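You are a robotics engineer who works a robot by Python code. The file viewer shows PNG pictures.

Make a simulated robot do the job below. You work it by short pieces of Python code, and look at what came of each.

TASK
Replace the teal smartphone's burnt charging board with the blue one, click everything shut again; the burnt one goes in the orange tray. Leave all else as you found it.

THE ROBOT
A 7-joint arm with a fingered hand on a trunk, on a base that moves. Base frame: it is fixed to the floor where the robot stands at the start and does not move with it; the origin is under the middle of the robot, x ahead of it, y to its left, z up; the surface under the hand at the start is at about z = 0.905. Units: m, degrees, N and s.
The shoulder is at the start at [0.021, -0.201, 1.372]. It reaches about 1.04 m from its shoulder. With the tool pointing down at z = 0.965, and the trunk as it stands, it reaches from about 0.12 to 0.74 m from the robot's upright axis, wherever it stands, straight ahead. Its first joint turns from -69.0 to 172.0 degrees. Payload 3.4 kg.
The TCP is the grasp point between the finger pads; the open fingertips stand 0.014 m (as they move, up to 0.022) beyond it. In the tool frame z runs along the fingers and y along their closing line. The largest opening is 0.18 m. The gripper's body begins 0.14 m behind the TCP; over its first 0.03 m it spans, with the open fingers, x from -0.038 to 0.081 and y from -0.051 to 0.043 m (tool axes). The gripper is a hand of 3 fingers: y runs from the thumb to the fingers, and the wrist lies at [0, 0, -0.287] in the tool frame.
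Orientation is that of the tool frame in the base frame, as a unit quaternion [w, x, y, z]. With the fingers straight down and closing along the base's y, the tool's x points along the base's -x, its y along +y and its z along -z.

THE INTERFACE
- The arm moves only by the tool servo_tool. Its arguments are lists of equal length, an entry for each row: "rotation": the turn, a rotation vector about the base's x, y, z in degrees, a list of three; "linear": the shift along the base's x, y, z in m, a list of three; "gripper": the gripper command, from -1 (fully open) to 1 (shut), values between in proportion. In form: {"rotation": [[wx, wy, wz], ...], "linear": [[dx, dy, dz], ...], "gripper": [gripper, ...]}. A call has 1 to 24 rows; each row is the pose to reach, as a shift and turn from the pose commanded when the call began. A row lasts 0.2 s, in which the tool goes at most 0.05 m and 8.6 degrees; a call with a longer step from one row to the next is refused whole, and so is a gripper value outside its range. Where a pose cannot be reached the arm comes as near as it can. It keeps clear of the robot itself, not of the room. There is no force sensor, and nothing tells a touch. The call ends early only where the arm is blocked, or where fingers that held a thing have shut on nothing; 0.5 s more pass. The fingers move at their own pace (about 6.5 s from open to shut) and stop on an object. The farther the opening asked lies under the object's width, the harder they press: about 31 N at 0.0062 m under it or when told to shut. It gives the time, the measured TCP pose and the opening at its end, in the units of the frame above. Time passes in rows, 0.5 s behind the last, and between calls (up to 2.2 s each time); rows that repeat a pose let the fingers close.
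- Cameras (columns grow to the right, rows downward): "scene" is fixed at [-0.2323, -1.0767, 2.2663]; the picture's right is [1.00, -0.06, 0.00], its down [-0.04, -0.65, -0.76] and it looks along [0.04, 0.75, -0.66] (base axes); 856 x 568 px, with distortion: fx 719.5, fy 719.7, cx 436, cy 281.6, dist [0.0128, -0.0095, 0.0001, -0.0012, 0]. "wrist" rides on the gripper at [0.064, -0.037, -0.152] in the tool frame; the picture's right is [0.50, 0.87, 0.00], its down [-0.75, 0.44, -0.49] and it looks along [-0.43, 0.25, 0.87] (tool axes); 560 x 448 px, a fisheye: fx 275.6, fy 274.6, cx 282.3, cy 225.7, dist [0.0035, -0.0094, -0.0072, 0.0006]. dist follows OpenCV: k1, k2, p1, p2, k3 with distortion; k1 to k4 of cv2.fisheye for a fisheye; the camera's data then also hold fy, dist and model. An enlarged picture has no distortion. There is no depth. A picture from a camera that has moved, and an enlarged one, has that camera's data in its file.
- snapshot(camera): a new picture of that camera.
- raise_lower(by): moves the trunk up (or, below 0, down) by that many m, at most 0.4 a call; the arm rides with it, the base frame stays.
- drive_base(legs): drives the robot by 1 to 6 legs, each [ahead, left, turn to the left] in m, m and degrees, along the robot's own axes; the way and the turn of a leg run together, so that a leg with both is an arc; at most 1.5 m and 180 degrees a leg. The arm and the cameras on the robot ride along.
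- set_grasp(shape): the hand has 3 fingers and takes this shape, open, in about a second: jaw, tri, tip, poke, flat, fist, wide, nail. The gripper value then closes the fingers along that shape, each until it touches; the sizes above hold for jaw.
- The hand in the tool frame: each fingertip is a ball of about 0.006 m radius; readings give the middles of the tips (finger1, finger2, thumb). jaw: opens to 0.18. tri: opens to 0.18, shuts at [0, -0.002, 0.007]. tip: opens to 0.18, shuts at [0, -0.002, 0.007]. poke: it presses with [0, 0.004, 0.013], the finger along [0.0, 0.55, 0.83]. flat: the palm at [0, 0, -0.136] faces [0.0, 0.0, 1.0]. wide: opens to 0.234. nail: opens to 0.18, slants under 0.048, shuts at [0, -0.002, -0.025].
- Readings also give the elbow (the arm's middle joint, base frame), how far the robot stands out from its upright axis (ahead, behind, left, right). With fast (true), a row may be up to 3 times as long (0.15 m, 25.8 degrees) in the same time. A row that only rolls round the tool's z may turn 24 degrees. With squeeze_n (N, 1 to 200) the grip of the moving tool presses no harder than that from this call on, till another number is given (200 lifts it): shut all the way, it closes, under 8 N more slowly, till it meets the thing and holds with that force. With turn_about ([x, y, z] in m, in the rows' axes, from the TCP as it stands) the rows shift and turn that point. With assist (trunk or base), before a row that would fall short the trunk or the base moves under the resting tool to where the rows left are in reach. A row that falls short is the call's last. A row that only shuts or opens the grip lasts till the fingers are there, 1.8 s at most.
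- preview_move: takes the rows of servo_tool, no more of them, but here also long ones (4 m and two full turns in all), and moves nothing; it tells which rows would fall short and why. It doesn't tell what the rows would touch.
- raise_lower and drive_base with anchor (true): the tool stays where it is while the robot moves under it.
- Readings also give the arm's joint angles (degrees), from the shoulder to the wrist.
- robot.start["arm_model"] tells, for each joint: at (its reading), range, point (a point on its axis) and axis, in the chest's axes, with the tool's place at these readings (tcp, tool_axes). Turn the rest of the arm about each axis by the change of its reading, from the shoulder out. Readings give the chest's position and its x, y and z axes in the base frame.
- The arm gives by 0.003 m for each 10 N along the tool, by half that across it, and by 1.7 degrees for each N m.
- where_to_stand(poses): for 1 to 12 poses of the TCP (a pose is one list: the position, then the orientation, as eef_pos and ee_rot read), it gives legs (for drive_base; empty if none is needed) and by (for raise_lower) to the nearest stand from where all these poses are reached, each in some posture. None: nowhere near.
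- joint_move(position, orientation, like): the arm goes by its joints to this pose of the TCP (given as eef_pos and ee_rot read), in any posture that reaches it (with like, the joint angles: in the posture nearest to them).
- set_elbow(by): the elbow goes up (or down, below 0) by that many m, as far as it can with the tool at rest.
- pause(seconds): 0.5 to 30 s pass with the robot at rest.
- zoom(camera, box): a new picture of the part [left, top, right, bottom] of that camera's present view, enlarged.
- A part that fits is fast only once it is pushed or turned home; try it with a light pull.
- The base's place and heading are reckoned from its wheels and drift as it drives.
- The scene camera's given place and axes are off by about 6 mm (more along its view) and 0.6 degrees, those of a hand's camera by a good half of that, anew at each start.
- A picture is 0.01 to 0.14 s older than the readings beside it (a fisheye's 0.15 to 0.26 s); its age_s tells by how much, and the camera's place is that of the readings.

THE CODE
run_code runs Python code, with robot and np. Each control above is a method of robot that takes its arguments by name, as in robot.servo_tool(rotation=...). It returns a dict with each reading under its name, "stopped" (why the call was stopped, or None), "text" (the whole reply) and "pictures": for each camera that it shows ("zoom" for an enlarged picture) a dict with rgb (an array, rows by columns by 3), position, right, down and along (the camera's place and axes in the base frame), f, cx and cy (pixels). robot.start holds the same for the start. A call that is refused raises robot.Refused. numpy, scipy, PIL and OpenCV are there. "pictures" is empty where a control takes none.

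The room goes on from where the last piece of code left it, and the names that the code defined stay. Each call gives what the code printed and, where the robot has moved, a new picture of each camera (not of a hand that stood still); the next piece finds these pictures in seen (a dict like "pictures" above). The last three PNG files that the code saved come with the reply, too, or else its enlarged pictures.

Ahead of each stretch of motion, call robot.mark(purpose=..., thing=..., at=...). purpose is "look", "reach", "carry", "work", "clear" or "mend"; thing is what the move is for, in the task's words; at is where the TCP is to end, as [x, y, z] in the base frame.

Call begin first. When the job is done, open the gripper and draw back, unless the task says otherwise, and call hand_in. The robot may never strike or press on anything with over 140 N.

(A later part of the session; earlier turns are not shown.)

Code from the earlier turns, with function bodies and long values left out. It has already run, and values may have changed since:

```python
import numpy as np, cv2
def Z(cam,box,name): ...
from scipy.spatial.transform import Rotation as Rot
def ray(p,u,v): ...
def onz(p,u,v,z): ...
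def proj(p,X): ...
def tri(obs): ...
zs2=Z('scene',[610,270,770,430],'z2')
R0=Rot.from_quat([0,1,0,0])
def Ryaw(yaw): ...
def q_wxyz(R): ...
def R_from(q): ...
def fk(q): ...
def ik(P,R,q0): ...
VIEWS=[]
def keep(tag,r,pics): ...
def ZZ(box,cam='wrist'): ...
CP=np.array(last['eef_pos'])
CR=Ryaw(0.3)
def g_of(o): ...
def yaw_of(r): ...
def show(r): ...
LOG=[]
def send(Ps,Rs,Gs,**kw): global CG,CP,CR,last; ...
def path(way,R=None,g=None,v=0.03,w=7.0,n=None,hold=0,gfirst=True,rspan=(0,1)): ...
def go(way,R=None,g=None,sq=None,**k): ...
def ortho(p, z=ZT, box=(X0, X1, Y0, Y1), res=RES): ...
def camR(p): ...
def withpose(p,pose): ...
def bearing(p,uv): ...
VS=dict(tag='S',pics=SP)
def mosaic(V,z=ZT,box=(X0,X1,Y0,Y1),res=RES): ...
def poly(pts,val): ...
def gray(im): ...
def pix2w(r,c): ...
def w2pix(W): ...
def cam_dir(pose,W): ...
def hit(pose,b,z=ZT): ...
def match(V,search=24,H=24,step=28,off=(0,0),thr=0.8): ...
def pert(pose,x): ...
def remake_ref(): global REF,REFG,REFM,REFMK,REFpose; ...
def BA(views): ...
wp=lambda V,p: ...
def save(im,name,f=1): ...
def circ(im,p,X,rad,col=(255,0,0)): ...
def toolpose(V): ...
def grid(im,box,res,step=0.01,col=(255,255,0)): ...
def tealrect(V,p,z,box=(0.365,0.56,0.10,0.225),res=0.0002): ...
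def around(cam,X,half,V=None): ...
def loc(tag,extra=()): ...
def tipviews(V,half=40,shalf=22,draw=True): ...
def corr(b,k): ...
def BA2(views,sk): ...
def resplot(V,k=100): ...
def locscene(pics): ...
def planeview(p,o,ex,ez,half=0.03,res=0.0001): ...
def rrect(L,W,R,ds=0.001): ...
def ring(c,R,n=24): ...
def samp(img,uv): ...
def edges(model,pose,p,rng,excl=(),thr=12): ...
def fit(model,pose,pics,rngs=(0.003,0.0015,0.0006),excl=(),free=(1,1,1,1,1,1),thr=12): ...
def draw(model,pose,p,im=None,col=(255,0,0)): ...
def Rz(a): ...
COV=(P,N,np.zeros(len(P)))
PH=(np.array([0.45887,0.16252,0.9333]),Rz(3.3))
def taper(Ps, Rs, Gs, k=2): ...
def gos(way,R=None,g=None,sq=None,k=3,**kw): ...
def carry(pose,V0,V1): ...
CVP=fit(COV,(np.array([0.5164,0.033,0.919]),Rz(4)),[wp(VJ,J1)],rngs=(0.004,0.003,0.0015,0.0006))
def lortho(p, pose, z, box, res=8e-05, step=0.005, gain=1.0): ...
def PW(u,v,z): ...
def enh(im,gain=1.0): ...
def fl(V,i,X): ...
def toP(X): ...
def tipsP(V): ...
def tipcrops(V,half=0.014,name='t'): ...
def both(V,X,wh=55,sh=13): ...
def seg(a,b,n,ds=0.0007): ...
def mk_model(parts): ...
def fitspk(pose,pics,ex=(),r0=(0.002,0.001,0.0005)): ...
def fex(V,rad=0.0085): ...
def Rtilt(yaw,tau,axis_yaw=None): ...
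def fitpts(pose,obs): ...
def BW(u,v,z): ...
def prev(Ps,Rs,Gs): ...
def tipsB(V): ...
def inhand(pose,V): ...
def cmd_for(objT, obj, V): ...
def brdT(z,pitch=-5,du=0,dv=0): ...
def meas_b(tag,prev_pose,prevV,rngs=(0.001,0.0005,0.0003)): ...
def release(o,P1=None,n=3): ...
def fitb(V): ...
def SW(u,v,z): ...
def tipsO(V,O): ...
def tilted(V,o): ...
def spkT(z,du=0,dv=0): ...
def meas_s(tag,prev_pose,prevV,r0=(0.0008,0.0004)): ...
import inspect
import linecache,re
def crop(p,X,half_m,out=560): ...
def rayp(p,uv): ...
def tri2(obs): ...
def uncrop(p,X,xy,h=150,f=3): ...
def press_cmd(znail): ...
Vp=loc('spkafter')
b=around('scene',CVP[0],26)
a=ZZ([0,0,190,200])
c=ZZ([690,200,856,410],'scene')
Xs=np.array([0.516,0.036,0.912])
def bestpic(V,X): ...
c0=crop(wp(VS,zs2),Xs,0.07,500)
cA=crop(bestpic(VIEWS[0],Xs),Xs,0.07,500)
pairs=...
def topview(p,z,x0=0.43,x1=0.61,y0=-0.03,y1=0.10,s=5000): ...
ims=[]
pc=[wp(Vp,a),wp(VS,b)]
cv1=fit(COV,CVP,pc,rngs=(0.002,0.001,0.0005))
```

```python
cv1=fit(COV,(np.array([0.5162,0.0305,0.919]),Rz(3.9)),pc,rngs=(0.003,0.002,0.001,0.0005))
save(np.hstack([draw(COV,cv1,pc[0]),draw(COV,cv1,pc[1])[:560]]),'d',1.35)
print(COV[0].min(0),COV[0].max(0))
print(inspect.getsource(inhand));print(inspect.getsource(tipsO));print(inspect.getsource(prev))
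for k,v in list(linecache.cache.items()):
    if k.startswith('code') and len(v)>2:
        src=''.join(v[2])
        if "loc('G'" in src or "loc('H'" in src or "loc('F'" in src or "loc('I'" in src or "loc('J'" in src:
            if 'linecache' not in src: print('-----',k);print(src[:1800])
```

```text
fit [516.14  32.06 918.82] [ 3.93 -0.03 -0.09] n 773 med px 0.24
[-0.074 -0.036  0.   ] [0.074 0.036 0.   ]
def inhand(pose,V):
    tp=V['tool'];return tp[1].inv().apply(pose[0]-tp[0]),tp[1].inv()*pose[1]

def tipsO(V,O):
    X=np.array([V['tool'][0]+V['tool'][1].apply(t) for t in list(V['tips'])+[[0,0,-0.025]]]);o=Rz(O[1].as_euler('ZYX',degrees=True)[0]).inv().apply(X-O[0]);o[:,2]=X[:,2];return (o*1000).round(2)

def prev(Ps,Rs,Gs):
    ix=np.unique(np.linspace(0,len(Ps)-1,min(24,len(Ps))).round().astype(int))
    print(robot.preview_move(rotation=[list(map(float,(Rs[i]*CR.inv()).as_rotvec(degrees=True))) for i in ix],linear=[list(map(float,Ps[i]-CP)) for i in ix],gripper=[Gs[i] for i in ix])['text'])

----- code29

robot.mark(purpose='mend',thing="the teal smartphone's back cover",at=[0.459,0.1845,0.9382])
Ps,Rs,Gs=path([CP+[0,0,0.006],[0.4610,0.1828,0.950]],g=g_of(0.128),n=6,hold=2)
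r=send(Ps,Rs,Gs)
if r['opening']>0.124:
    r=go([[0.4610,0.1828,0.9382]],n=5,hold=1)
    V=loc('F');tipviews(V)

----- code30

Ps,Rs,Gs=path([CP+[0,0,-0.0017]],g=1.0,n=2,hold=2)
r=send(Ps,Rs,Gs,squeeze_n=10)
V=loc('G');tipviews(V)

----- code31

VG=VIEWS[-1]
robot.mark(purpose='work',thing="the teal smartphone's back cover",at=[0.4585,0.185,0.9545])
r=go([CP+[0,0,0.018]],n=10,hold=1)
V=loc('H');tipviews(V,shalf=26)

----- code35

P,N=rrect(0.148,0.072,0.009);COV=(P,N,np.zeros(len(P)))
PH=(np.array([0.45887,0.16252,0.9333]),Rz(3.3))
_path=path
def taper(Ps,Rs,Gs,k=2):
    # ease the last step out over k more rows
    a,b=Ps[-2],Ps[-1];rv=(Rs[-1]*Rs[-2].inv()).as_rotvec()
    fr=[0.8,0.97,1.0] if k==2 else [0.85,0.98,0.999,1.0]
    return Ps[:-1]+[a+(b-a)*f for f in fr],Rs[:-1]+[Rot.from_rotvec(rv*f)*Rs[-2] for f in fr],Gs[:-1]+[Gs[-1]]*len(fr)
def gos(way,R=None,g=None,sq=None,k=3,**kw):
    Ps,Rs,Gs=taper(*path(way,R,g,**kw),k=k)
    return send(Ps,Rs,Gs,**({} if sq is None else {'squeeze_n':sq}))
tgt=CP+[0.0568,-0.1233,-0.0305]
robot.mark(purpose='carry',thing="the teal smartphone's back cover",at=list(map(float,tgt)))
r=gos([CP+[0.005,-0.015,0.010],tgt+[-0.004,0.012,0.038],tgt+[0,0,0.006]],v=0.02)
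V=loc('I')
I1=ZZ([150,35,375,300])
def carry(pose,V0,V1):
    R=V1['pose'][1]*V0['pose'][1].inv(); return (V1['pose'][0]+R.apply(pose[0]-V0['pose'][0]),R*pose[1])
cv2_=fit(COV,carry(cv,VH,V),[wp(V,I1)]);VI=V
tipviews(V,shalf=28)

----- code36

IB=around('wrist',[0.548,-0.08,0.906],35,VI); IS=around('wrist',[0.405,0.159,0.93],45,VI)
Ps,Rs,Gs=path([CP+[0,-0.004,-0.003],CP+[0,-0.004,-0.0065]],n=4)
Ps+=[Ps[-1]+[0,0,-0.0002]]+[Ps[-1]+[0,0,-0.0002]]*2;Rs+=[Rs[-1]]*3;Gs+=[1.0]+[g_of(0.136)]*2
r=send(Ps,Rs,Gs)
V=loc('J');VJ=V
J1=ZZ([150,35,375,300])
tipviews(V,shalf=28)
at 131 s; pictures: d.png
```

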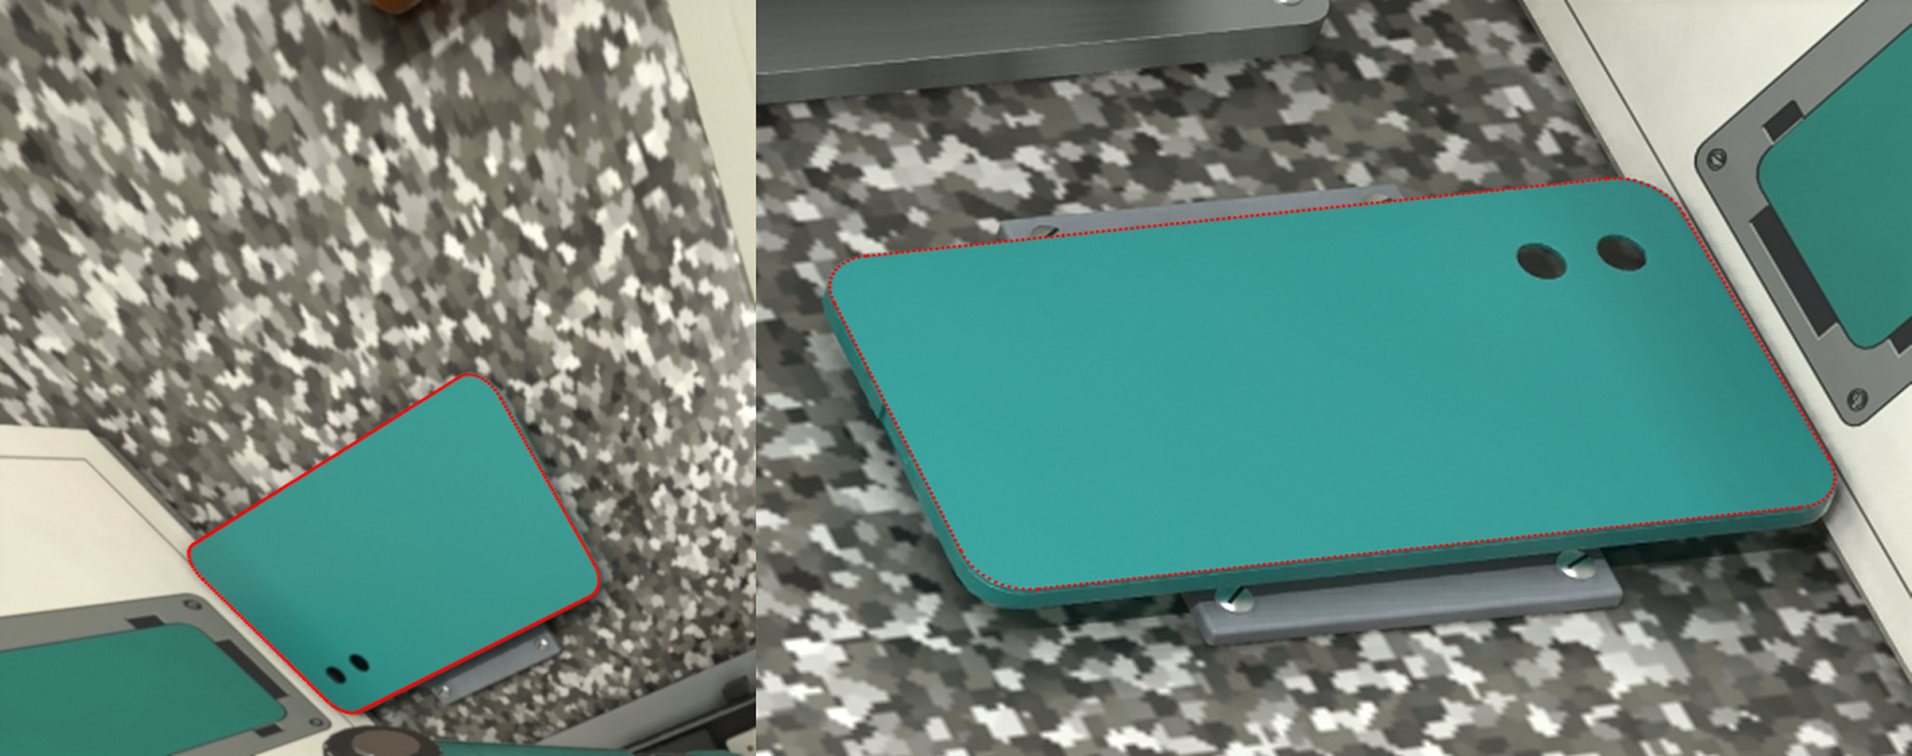

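```python
CV1=cv1
OFFS=np.array([0.0030,-0.0024,0.0005])
Rg=Ryaw(3.95)
Tg=CV1[0]+Rz(3.93).apply([0,0.0138,0]);Tg[2]=0.9230
Pg=Tg+OFFS;print(Pg)
robot.mark(purpose='reach',thing="the teal smartphone's back cover",at=[float(x) for x in Pg])
mid=np.array([0.425,0.127,0.975])
go([mid],R=Ryaw(30),n=4)
r=robot.set_grasp(shape='jaw');last=r;CG=-1.0;show(r)
Ps,Rs,Gs=taper(*path([Pg+[-0.006,0.006,0.045],Pg+[0,0,0.014]],R=Rg,g=g_of(0.116),n=13,rspan=(0,0.8)),k=3)
send(Ps,Rs,Gs)
Vc=loc('covhover');tipviews(Vc,shalf=28)
pc=[wp(Vc,ZZ([150,35,375,300])),wp(VS,Vc['sc'])]
cv2_=fit(COV,CV1,pc,rngs=(0.002,0.001,0.0005))
print(tipsO(Vc,cv2_))
save(np.hstack([draw(COV,cv2_,pc[0]),draw(COV,cv2_,pc[1])[:560]]),'d',1.35)
```

```text
[0.5182 0.0434 0.9235]
t 132.7 stopped None pos [0.4221, 0.1293, 0.9758] cmd [0.425 0.127 0.975] ypr [29.91  0.14  0.08] open 0.0343 
 tips [[0.0198, 0.0116, -0.0257], [-0.0202, 0.0129, -0.0239], [0.0003, -0.0238, -0.0248]] 
 q [-25.5, 116.2, 15.8, 111.4, -72.8, 69.3, 88.6]
t 133.6 stopped None pos [0.4223, 0.1297, 0.9757] cmd [0.425 0.127 0.975] ypr [29.91  0.25  0.05] open 0.1762 
 tips [[0.0792, 0.0459, 0.0081], [-0.0787, 0.046, 0.0079], [0.0004, -0.0949, 0.0085]] 
 q [-25.6, 116.3, 15.8, 111.5, -72.8, 69.2, 88.6]
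t 137.0 stopped None pos [0.5159, 0.0451, 0.9374] cmd [0.5182 0.0434 0.9375] ypr [ 3.9   0.34 -0.13] open 0.115 
 tips [[0.055, 0.0322, 0.0065], [-0.0558, 0.0327, 0.0073], [0.0, -0.0632, 0.0064]] 
 q [-41.0, 121.8, 18.3, 88.1, -63.9, 64.0, 95.2]
covhover n 731 err mm 0.088 tool [0.5144 0.0462 0.9369] [ 3.8   0.42 -0.17] tool-cmd mm [-3.76  2.76 -0.63] rot [-0.17  0.42 -0.15]
[[ 0.4574  0.0746  0.9307]
 [ 0.5679  0.0825  0.9291]
 [ 0.5186 -0.0169  0.9306]]
fit [516.04  31.9  919.2 ] [ 3.87 -0.15 -0.18] n 744 med px 0.24
[[-55.65  46.61 930.7 ]
 [ 55.15  46.98 929.07]
 [ -0.76 -48.86 930.63]
 [ -0.45  14.42 961.87]]
at 137 s; pictures: scene, wrist, t.png, s.png, d.png
```

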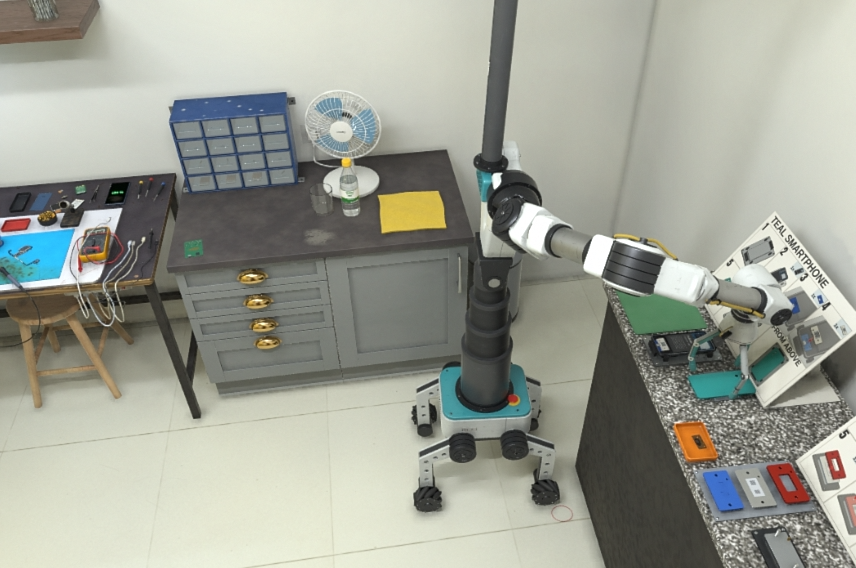

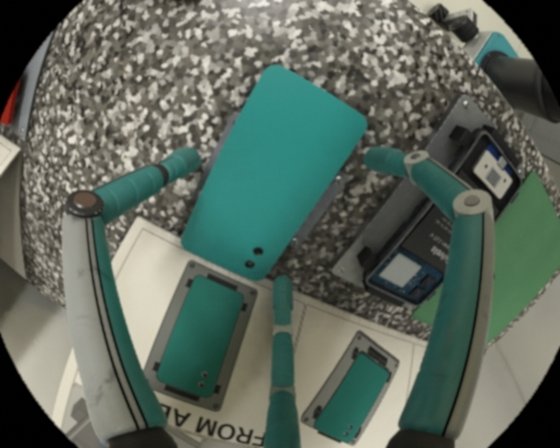

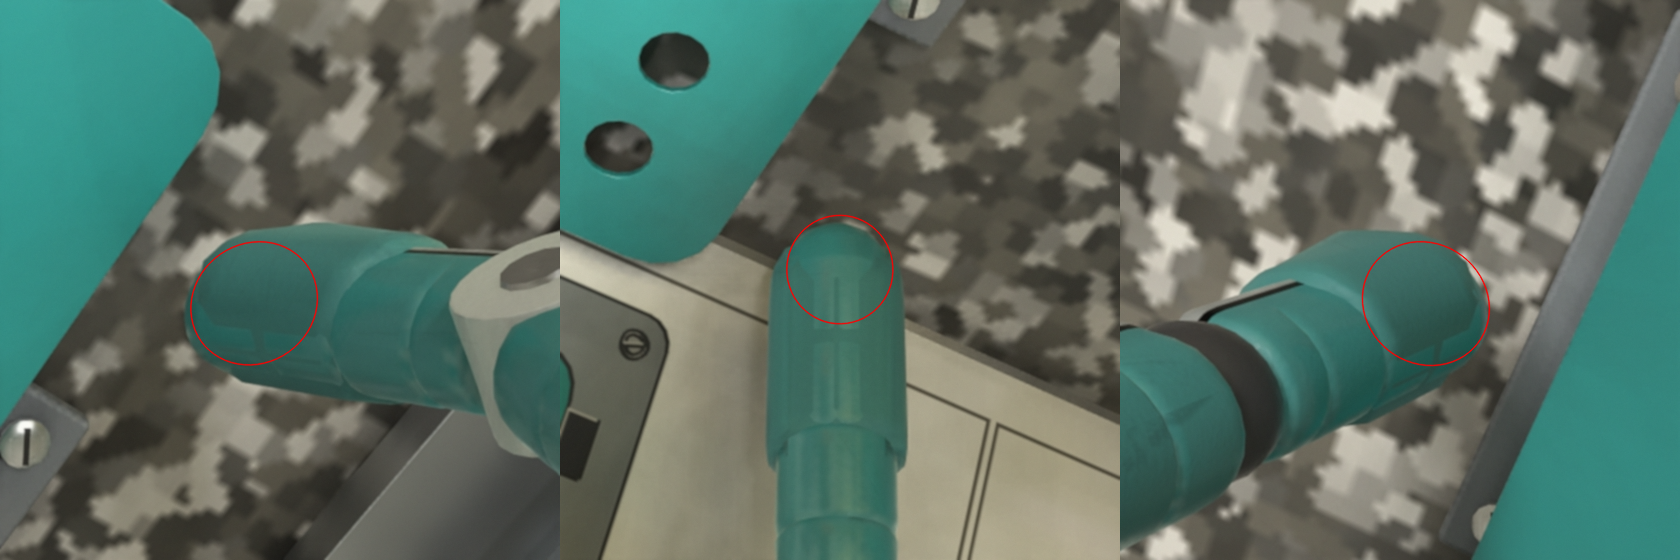

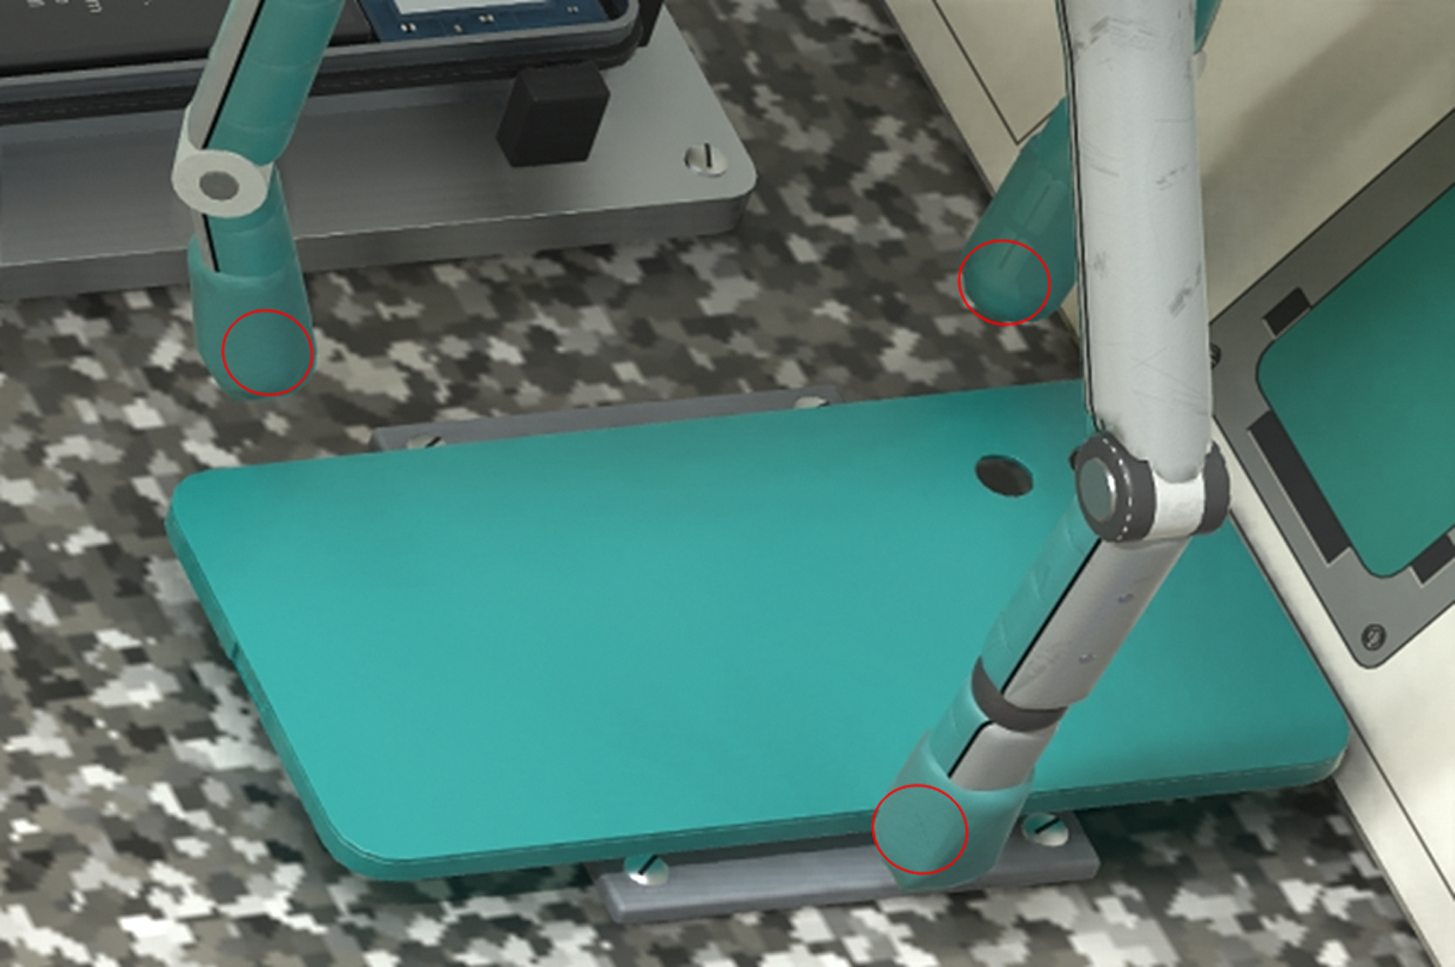

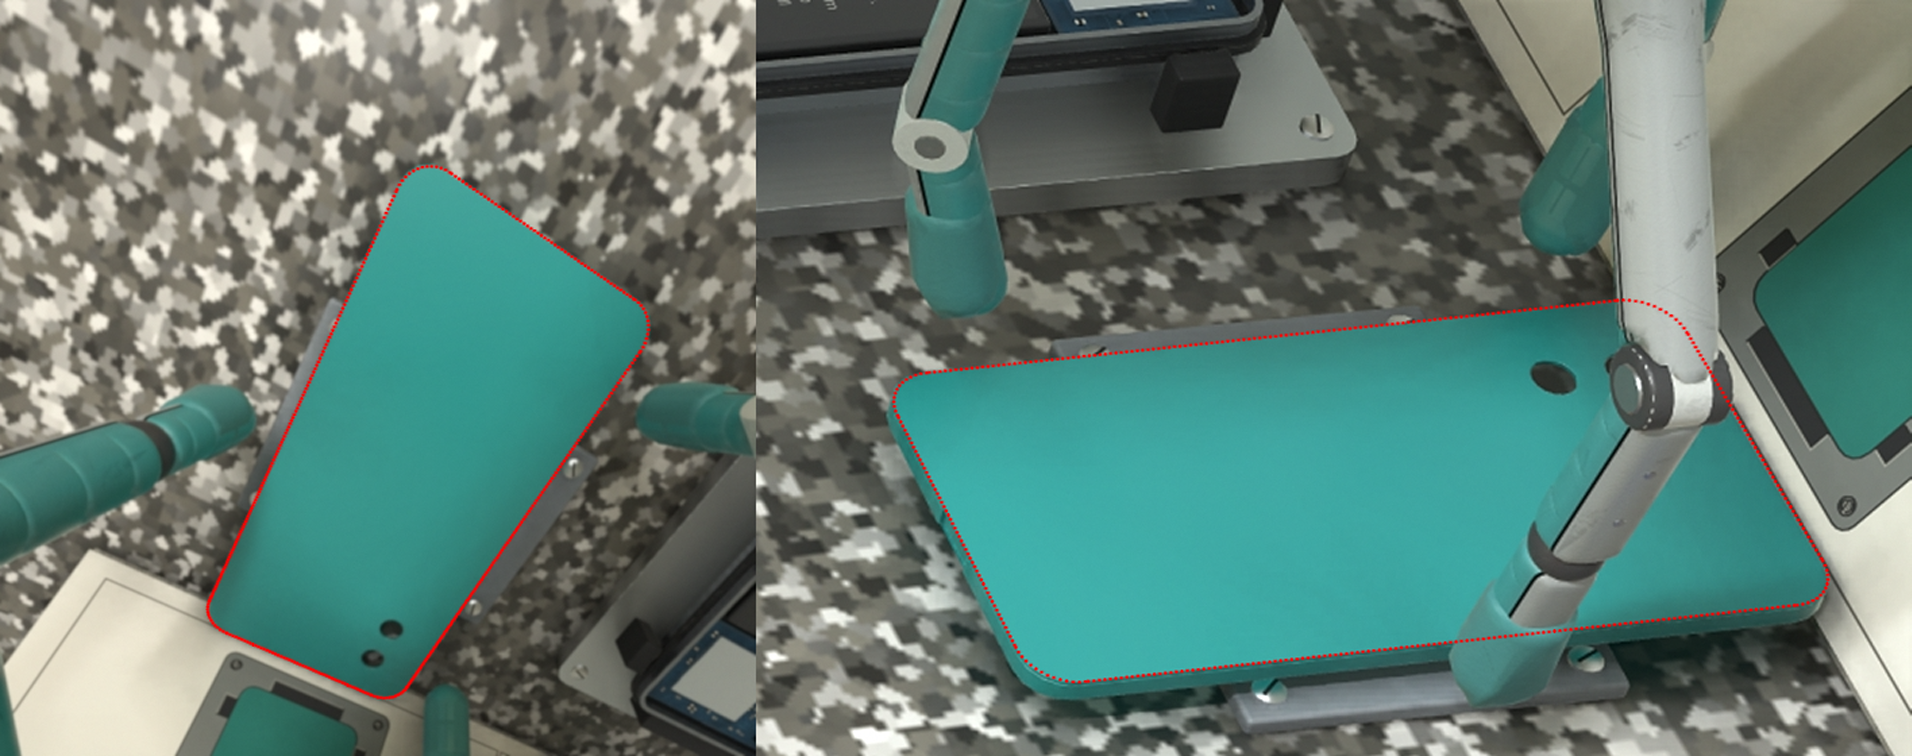

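```python
Rg2=Rot.from_rotvec([0.1,-0.35,0.05],degrees=True)*CR
P1=CP+[0.0003,-0.0004,-0.0143]
Ps,Rs,Gs=path([P1],R=Rg2,n=5,hold=1)
Ps+=[P1]*2;Rs+=[Rg2]*2;Gs+=[1.0]*2
send(Ps,Rs,Gs,squeeze_n=8)
Vc=loc('covgrip');tipviews(Vc,shalf=28)
pc=[wp(Vc,ZZ([150,35,375,300])),wp(VS,Vc['sc'])]
cv3=fit(COV,cv2_,pc,rngs=(0.003,0.002,0.001,0.0005))
print(tipsO(Vc,cv3))
save(np.hstack([draw(COV,cv3,pc[0]),draw(COV,cv3,pc[1])[:560]]),'d',1.35)
```

```text
t 140.5 stopped None pos [0.517, 0.0453, 0.9221] cmd [0.5185 0.043  0.9232] ypr [ 3.9  0.  -0. ] open 0.0887 
 tips [[0.0404, 0.0257, 0.0069], [-0.0402, 0.025, 0.0073], [-0.0006, -0.0539, 0.0072]] 
 q [-42.5, 121.7, 18.1, 88.2, -64.3, 61.9, 95.3]
covgrip n 721 err mm 0.089 tool [0.5151 0.0459 0.9223] [ 3.8  -0.03 -0.12] tool-cmd mm [-3.43  2.85 -0.9 ] rot [-0.22  0.32 -0.2 ]
[[ 0.4731  0.0688  0.9153]
 [ 0.5535  0.0735  0.915 ]
 [ 0.5192 -0.0079  0.9152]]
fit [517.27  31.86 919.31] [3.24 0.   0.04] n 717 med px 0.17
[[-42.06  39.4  915.33]
 [ 38.55  39.5  914.96]
 [ -0.27 -39.79 915.22]
 [ -1.42  14.17 947.3 ]]
at 141 s; pictures: scene, wrist, t.png, s.png, d.png
```

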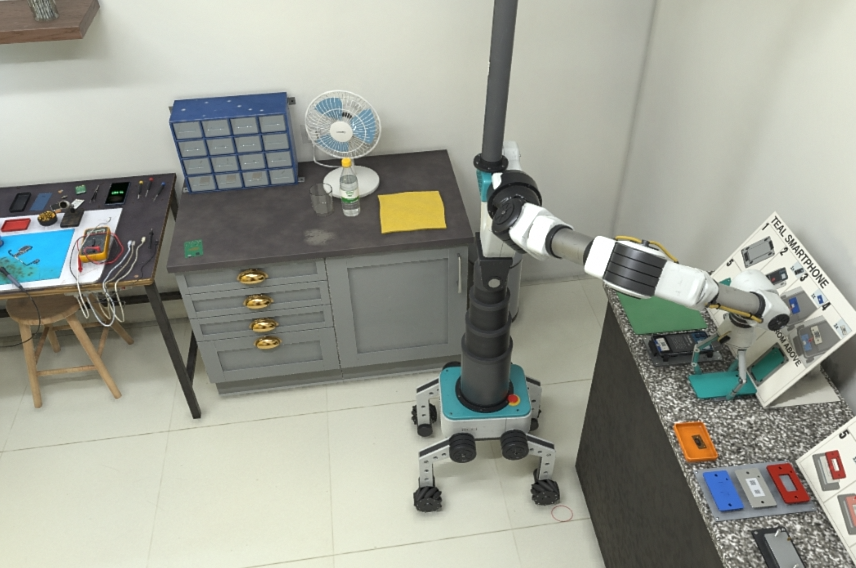

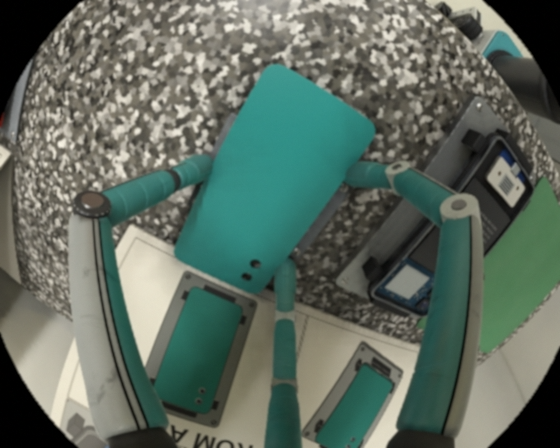

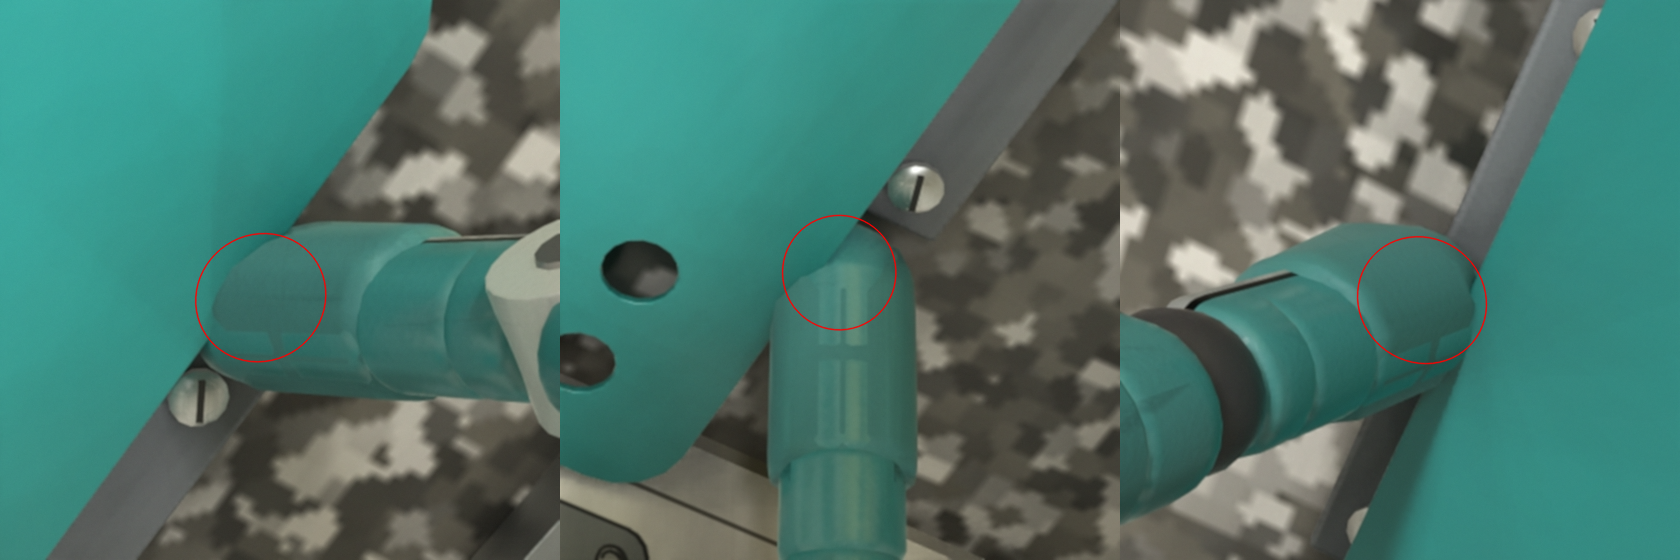

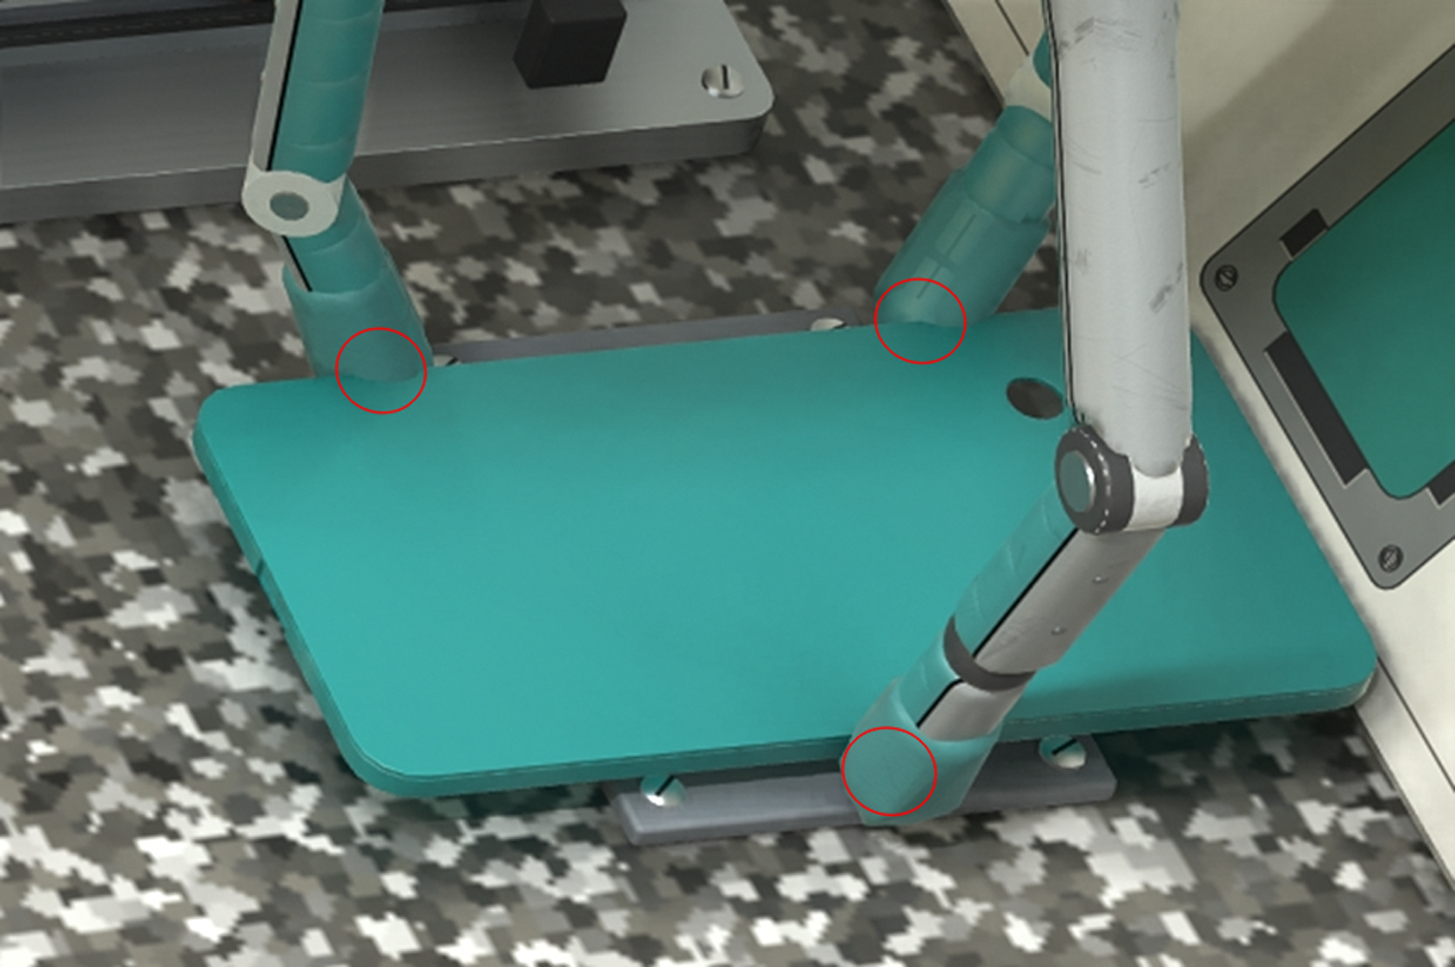

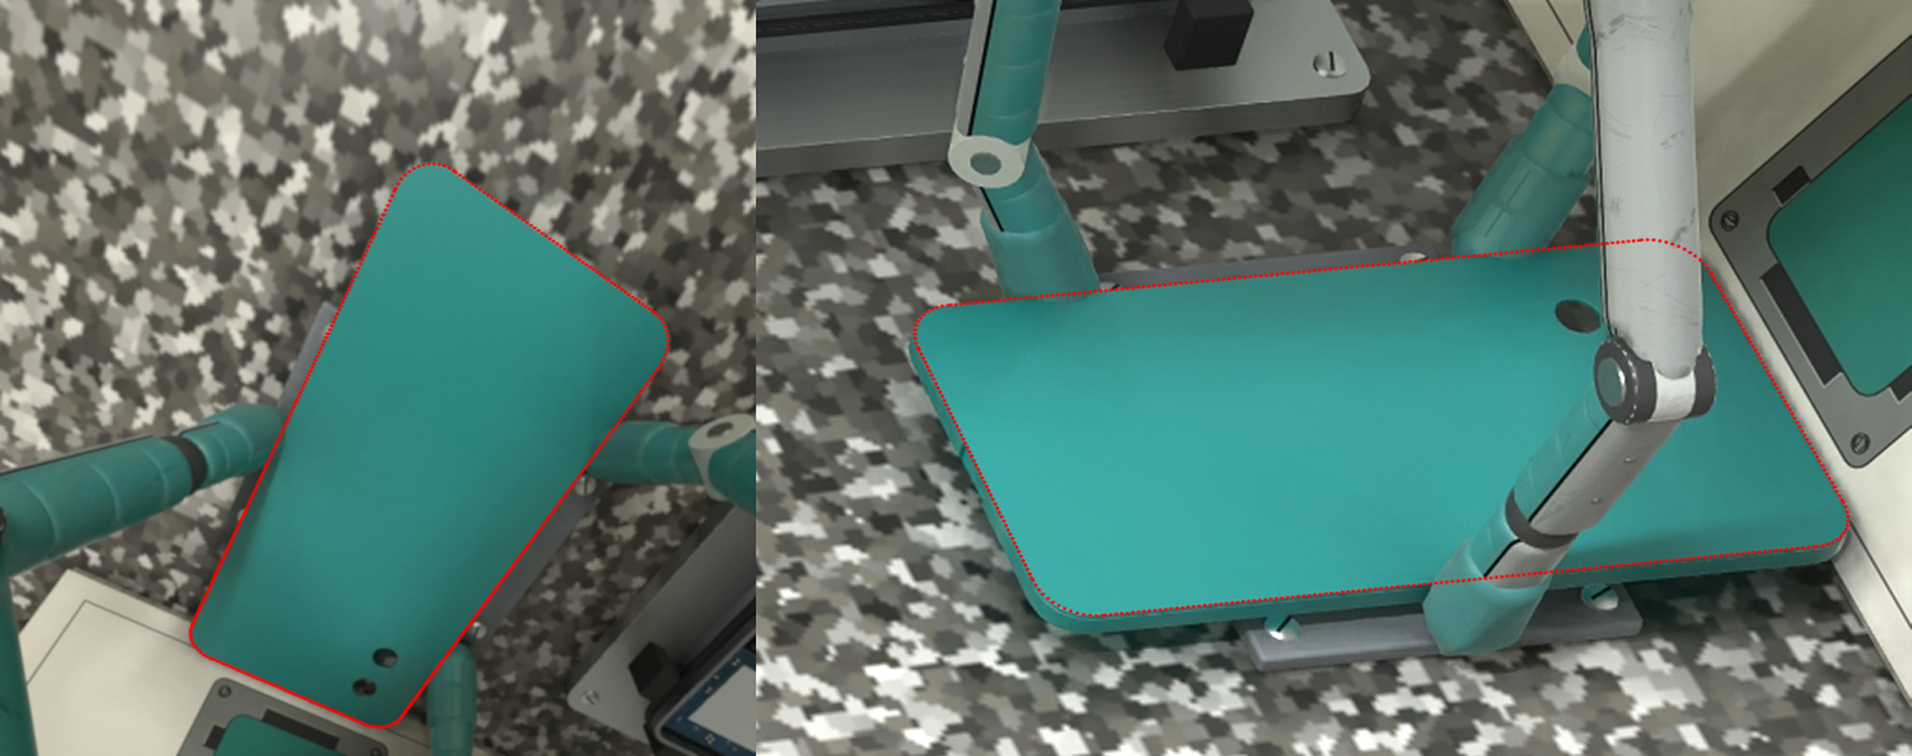

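```python
def covT(dz,du=0,dv=0): return (PW(du,dv,PH[0][2]+dz),PH[1])
Pc,Rc,nt=cmd_for(covT(0.007),cv3,Vc)
Pc=Pc+[0.0002,0,-0.0003];print(Pc,(Rc*R0.inv()).as_euler('zyx',degrees=True))
robot.mark(purpose='carry',thing="the teal smartphone's back cover",at=[float(x) for x in Pc-[0,0,0.006]])
w1=CP+[-0.002,0,0.018];w2=np.array([CP[0]-0.010,CP[1]+0.02,0.964]);w3=np.array([Pc[0]+0.001,Pc[1]-0.002,0.964])
gos([w1,w2,w3,Pc],R=Rc,v=0.02)
def meas_c(tag,prevpose,prevV,rngs=(0.003,0.002,0.001,0.0005),guess=None):
    V=loc(tag);g=carry(prevpose,prevV,V) if guess is None else guess
    V['pc']=pc=[wp(V,ZZ([150,35,385,305])),wp(VS,around('scene',g[0],24))]
    q=fit(COV,g,pc,rngs=rngs)
    print('carried',toP(g[0]),g[1].as_euler('ZYX',degrees=True).round(2),'fitted',toP(q[0]));print(tipsP(V))
    save(np.hstack([draw(COV,q,pc[0]),draw(COV,q,pc[1])[:560]]),'d',1.35);save(pc[1]['rgb'],'s',1.7)
    return V,q
Vc2,cv4=meas_c('covover',cv3,Vc)
```

```text
[0.4603 0.1737 0.9439] [ 4.0606 -0.3547  0.0647]
t 144.0 stopped None pos [0.4592, 0.1755, 0.9435] cmd [0.4603 0.1737 0.9439] ypr [ 4.01 -0.1   0.46] open 0.0895 
 tips [[0.0394, 0.0237, 0.0071], [-0.0407, 0.0233, 0.0074], [-0.0002, -0.056, 0.0074]] 
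 q [-36.7, 127.9, 18.7, 108.4, -67.3, 57.7, 117.3]
covover n 738 err mm 0.077 tool [0.4563 0.1762 0.943 ] [ 3.76 -0.04  0.25] tool-cmd mm [-3.93  2.54 -0.85] rot [ 0.18  0.32 -0.3 ]
fit [458.95 160.62 939.89] [2.74 0.14 0.62] n 715 med px 0.26
carried [[ -0.35  -0.28 939.95]] [ 3.2  -0.03  0.41] fitted [[ -0.03  -1.9  939.89]]
[[-41.31  37.23 935.99]
 [ 38.79  37.48 935.77]
 [ -1.07 -42.14 935.39]]
at 144 s; pictures: scene, wrist, d.png, s.png
```

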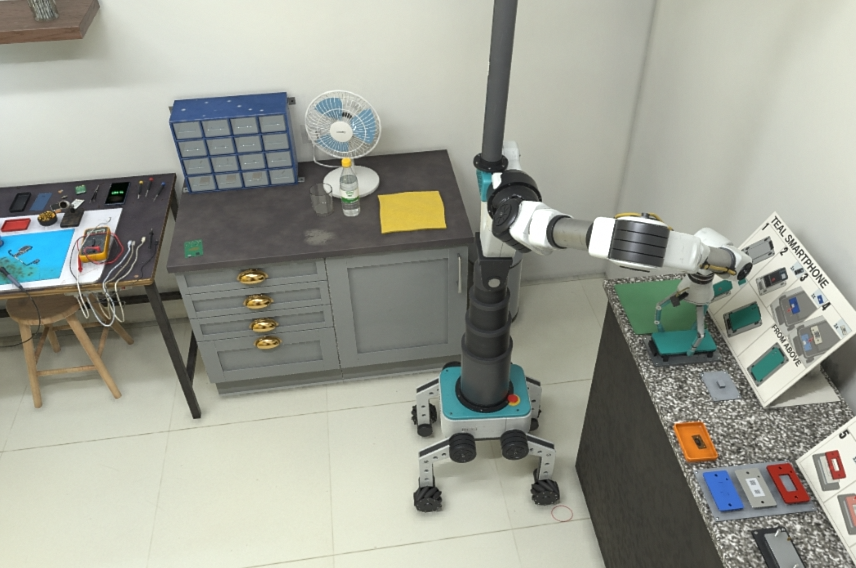

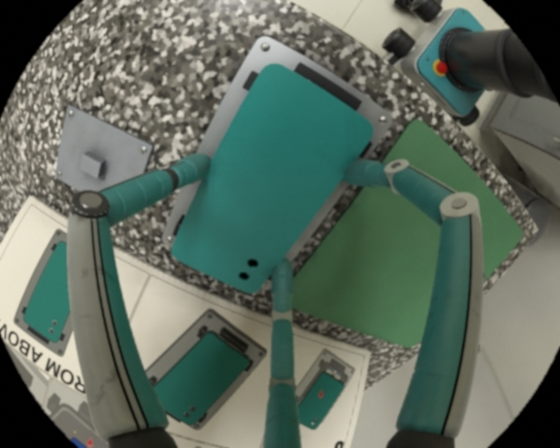

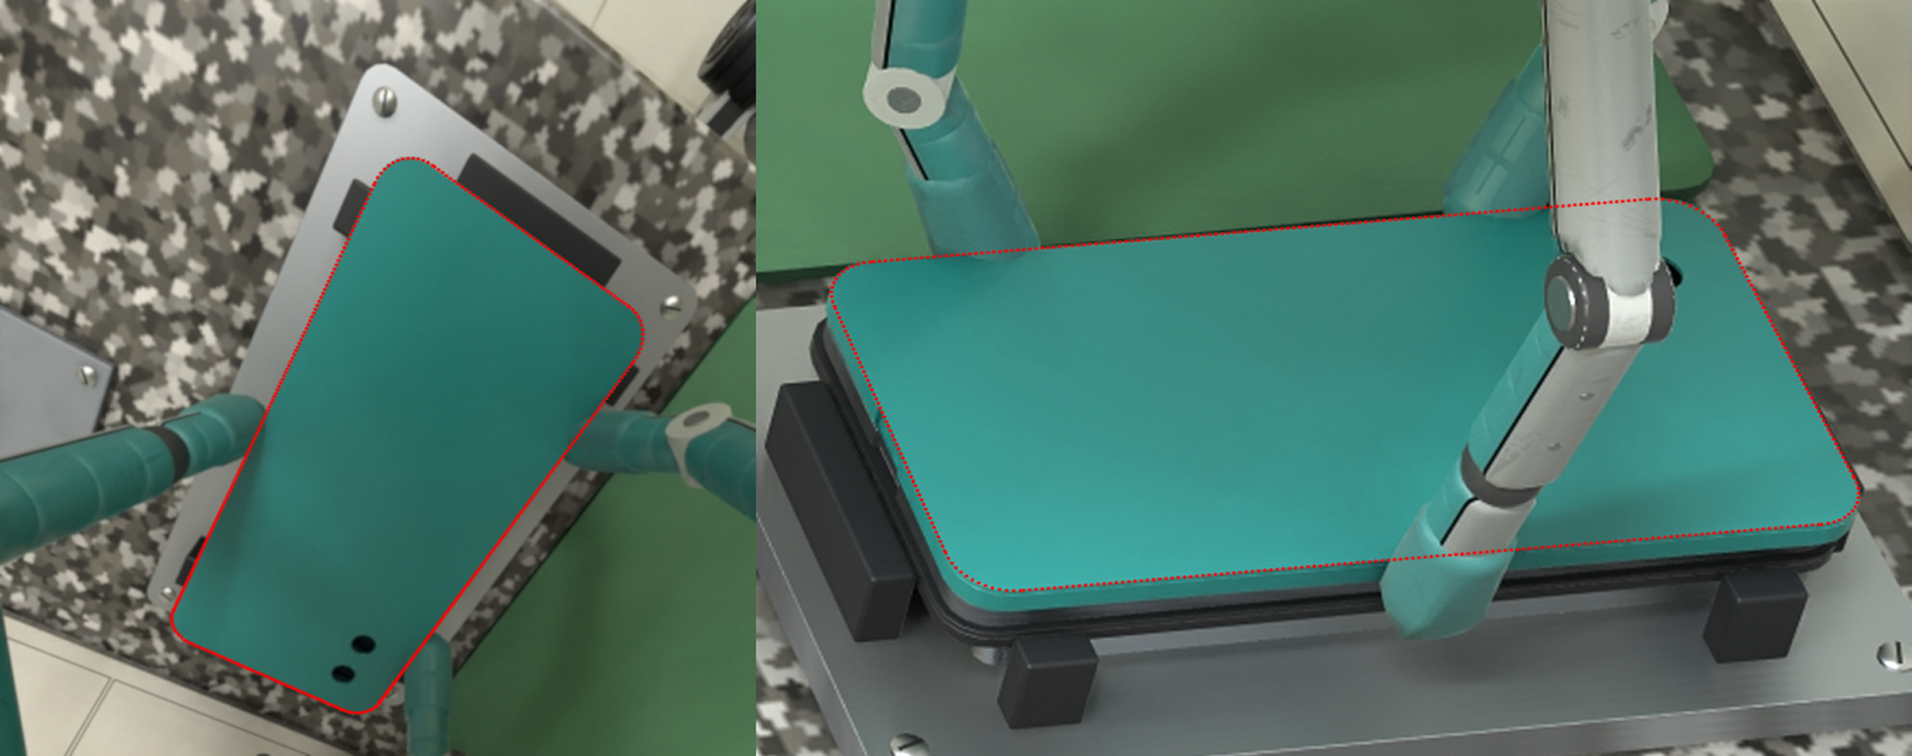

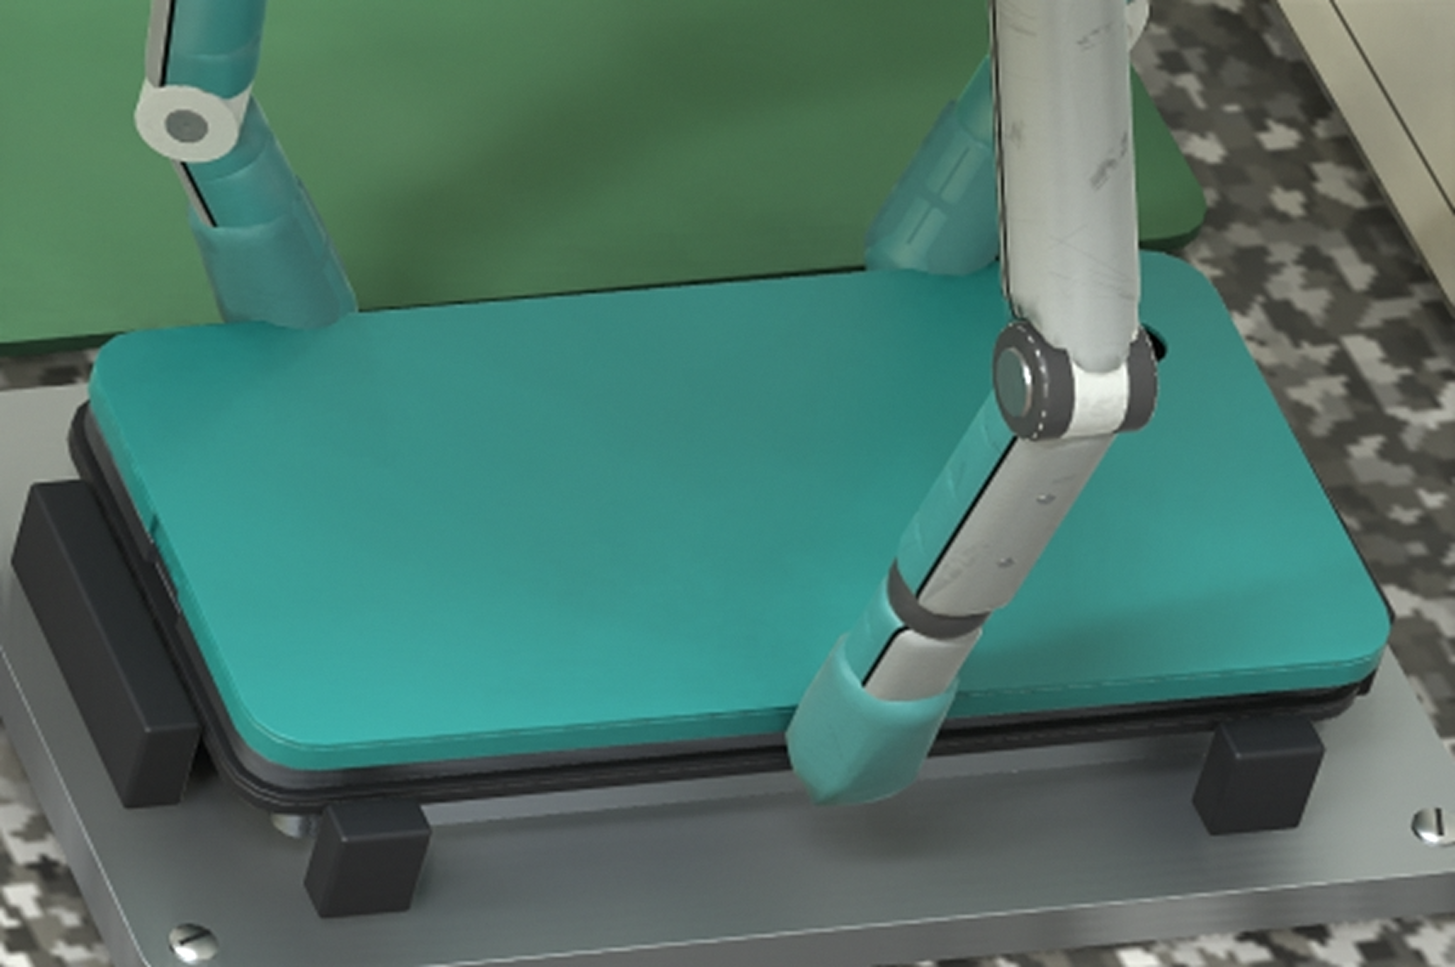

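```python
Pc,Rc,nt=cmd_for(covT(0.0042),cv4,Vc2);print(Pc-CP)
gos([Pc],R=Rc,n=3,k=2)
Vc3,cv5=meas_c('covover2',cv4,Vc2,rngs=(0.002,0.001,0.0005))
```

```text
[-0.0002  0.0019 -0.0026]
t 145.1 stopped None pos [0.4585, 0.1782, 0.9406] cmd [0.46   0.1756 0.9413] ypr [ 4.7  -0.59 -0.43] open 0.0895 
 tips [[0.0394, 0.0237, 0.0071], [-0.0407, 0.0233, 0.0074], [-0.0002, -0.056, 0.0074]] 
 q [-37.0, 128.7, 18.7, 109.0, -68.2, 57.1, 117.9]
covover2 n 746 err mm 0.078 tool [0.4558 0.1779 0.9406] [ 4.63 -0.41 -0.49] tool-cmd mm [-4.2   2.35 -0.71] rot [0.06 0.12 0.  ]
fit [458.78 162.37 937.88] [ 3.69 -0.24 -0.21] n 725 med px 0.31
carried [[ -0.19  -0.17 937.68]] [ 3.6  -0.19 -0.13] fitted [[ -0.1   -0.14 937.88]]
[[-42.03  38.28 933.03]
 [ 38.05  39.74 933.26]
 [ -0.6  -40.48 933.71]]
at 145 s; pictures: scene, wrist, d.png, s.png
```

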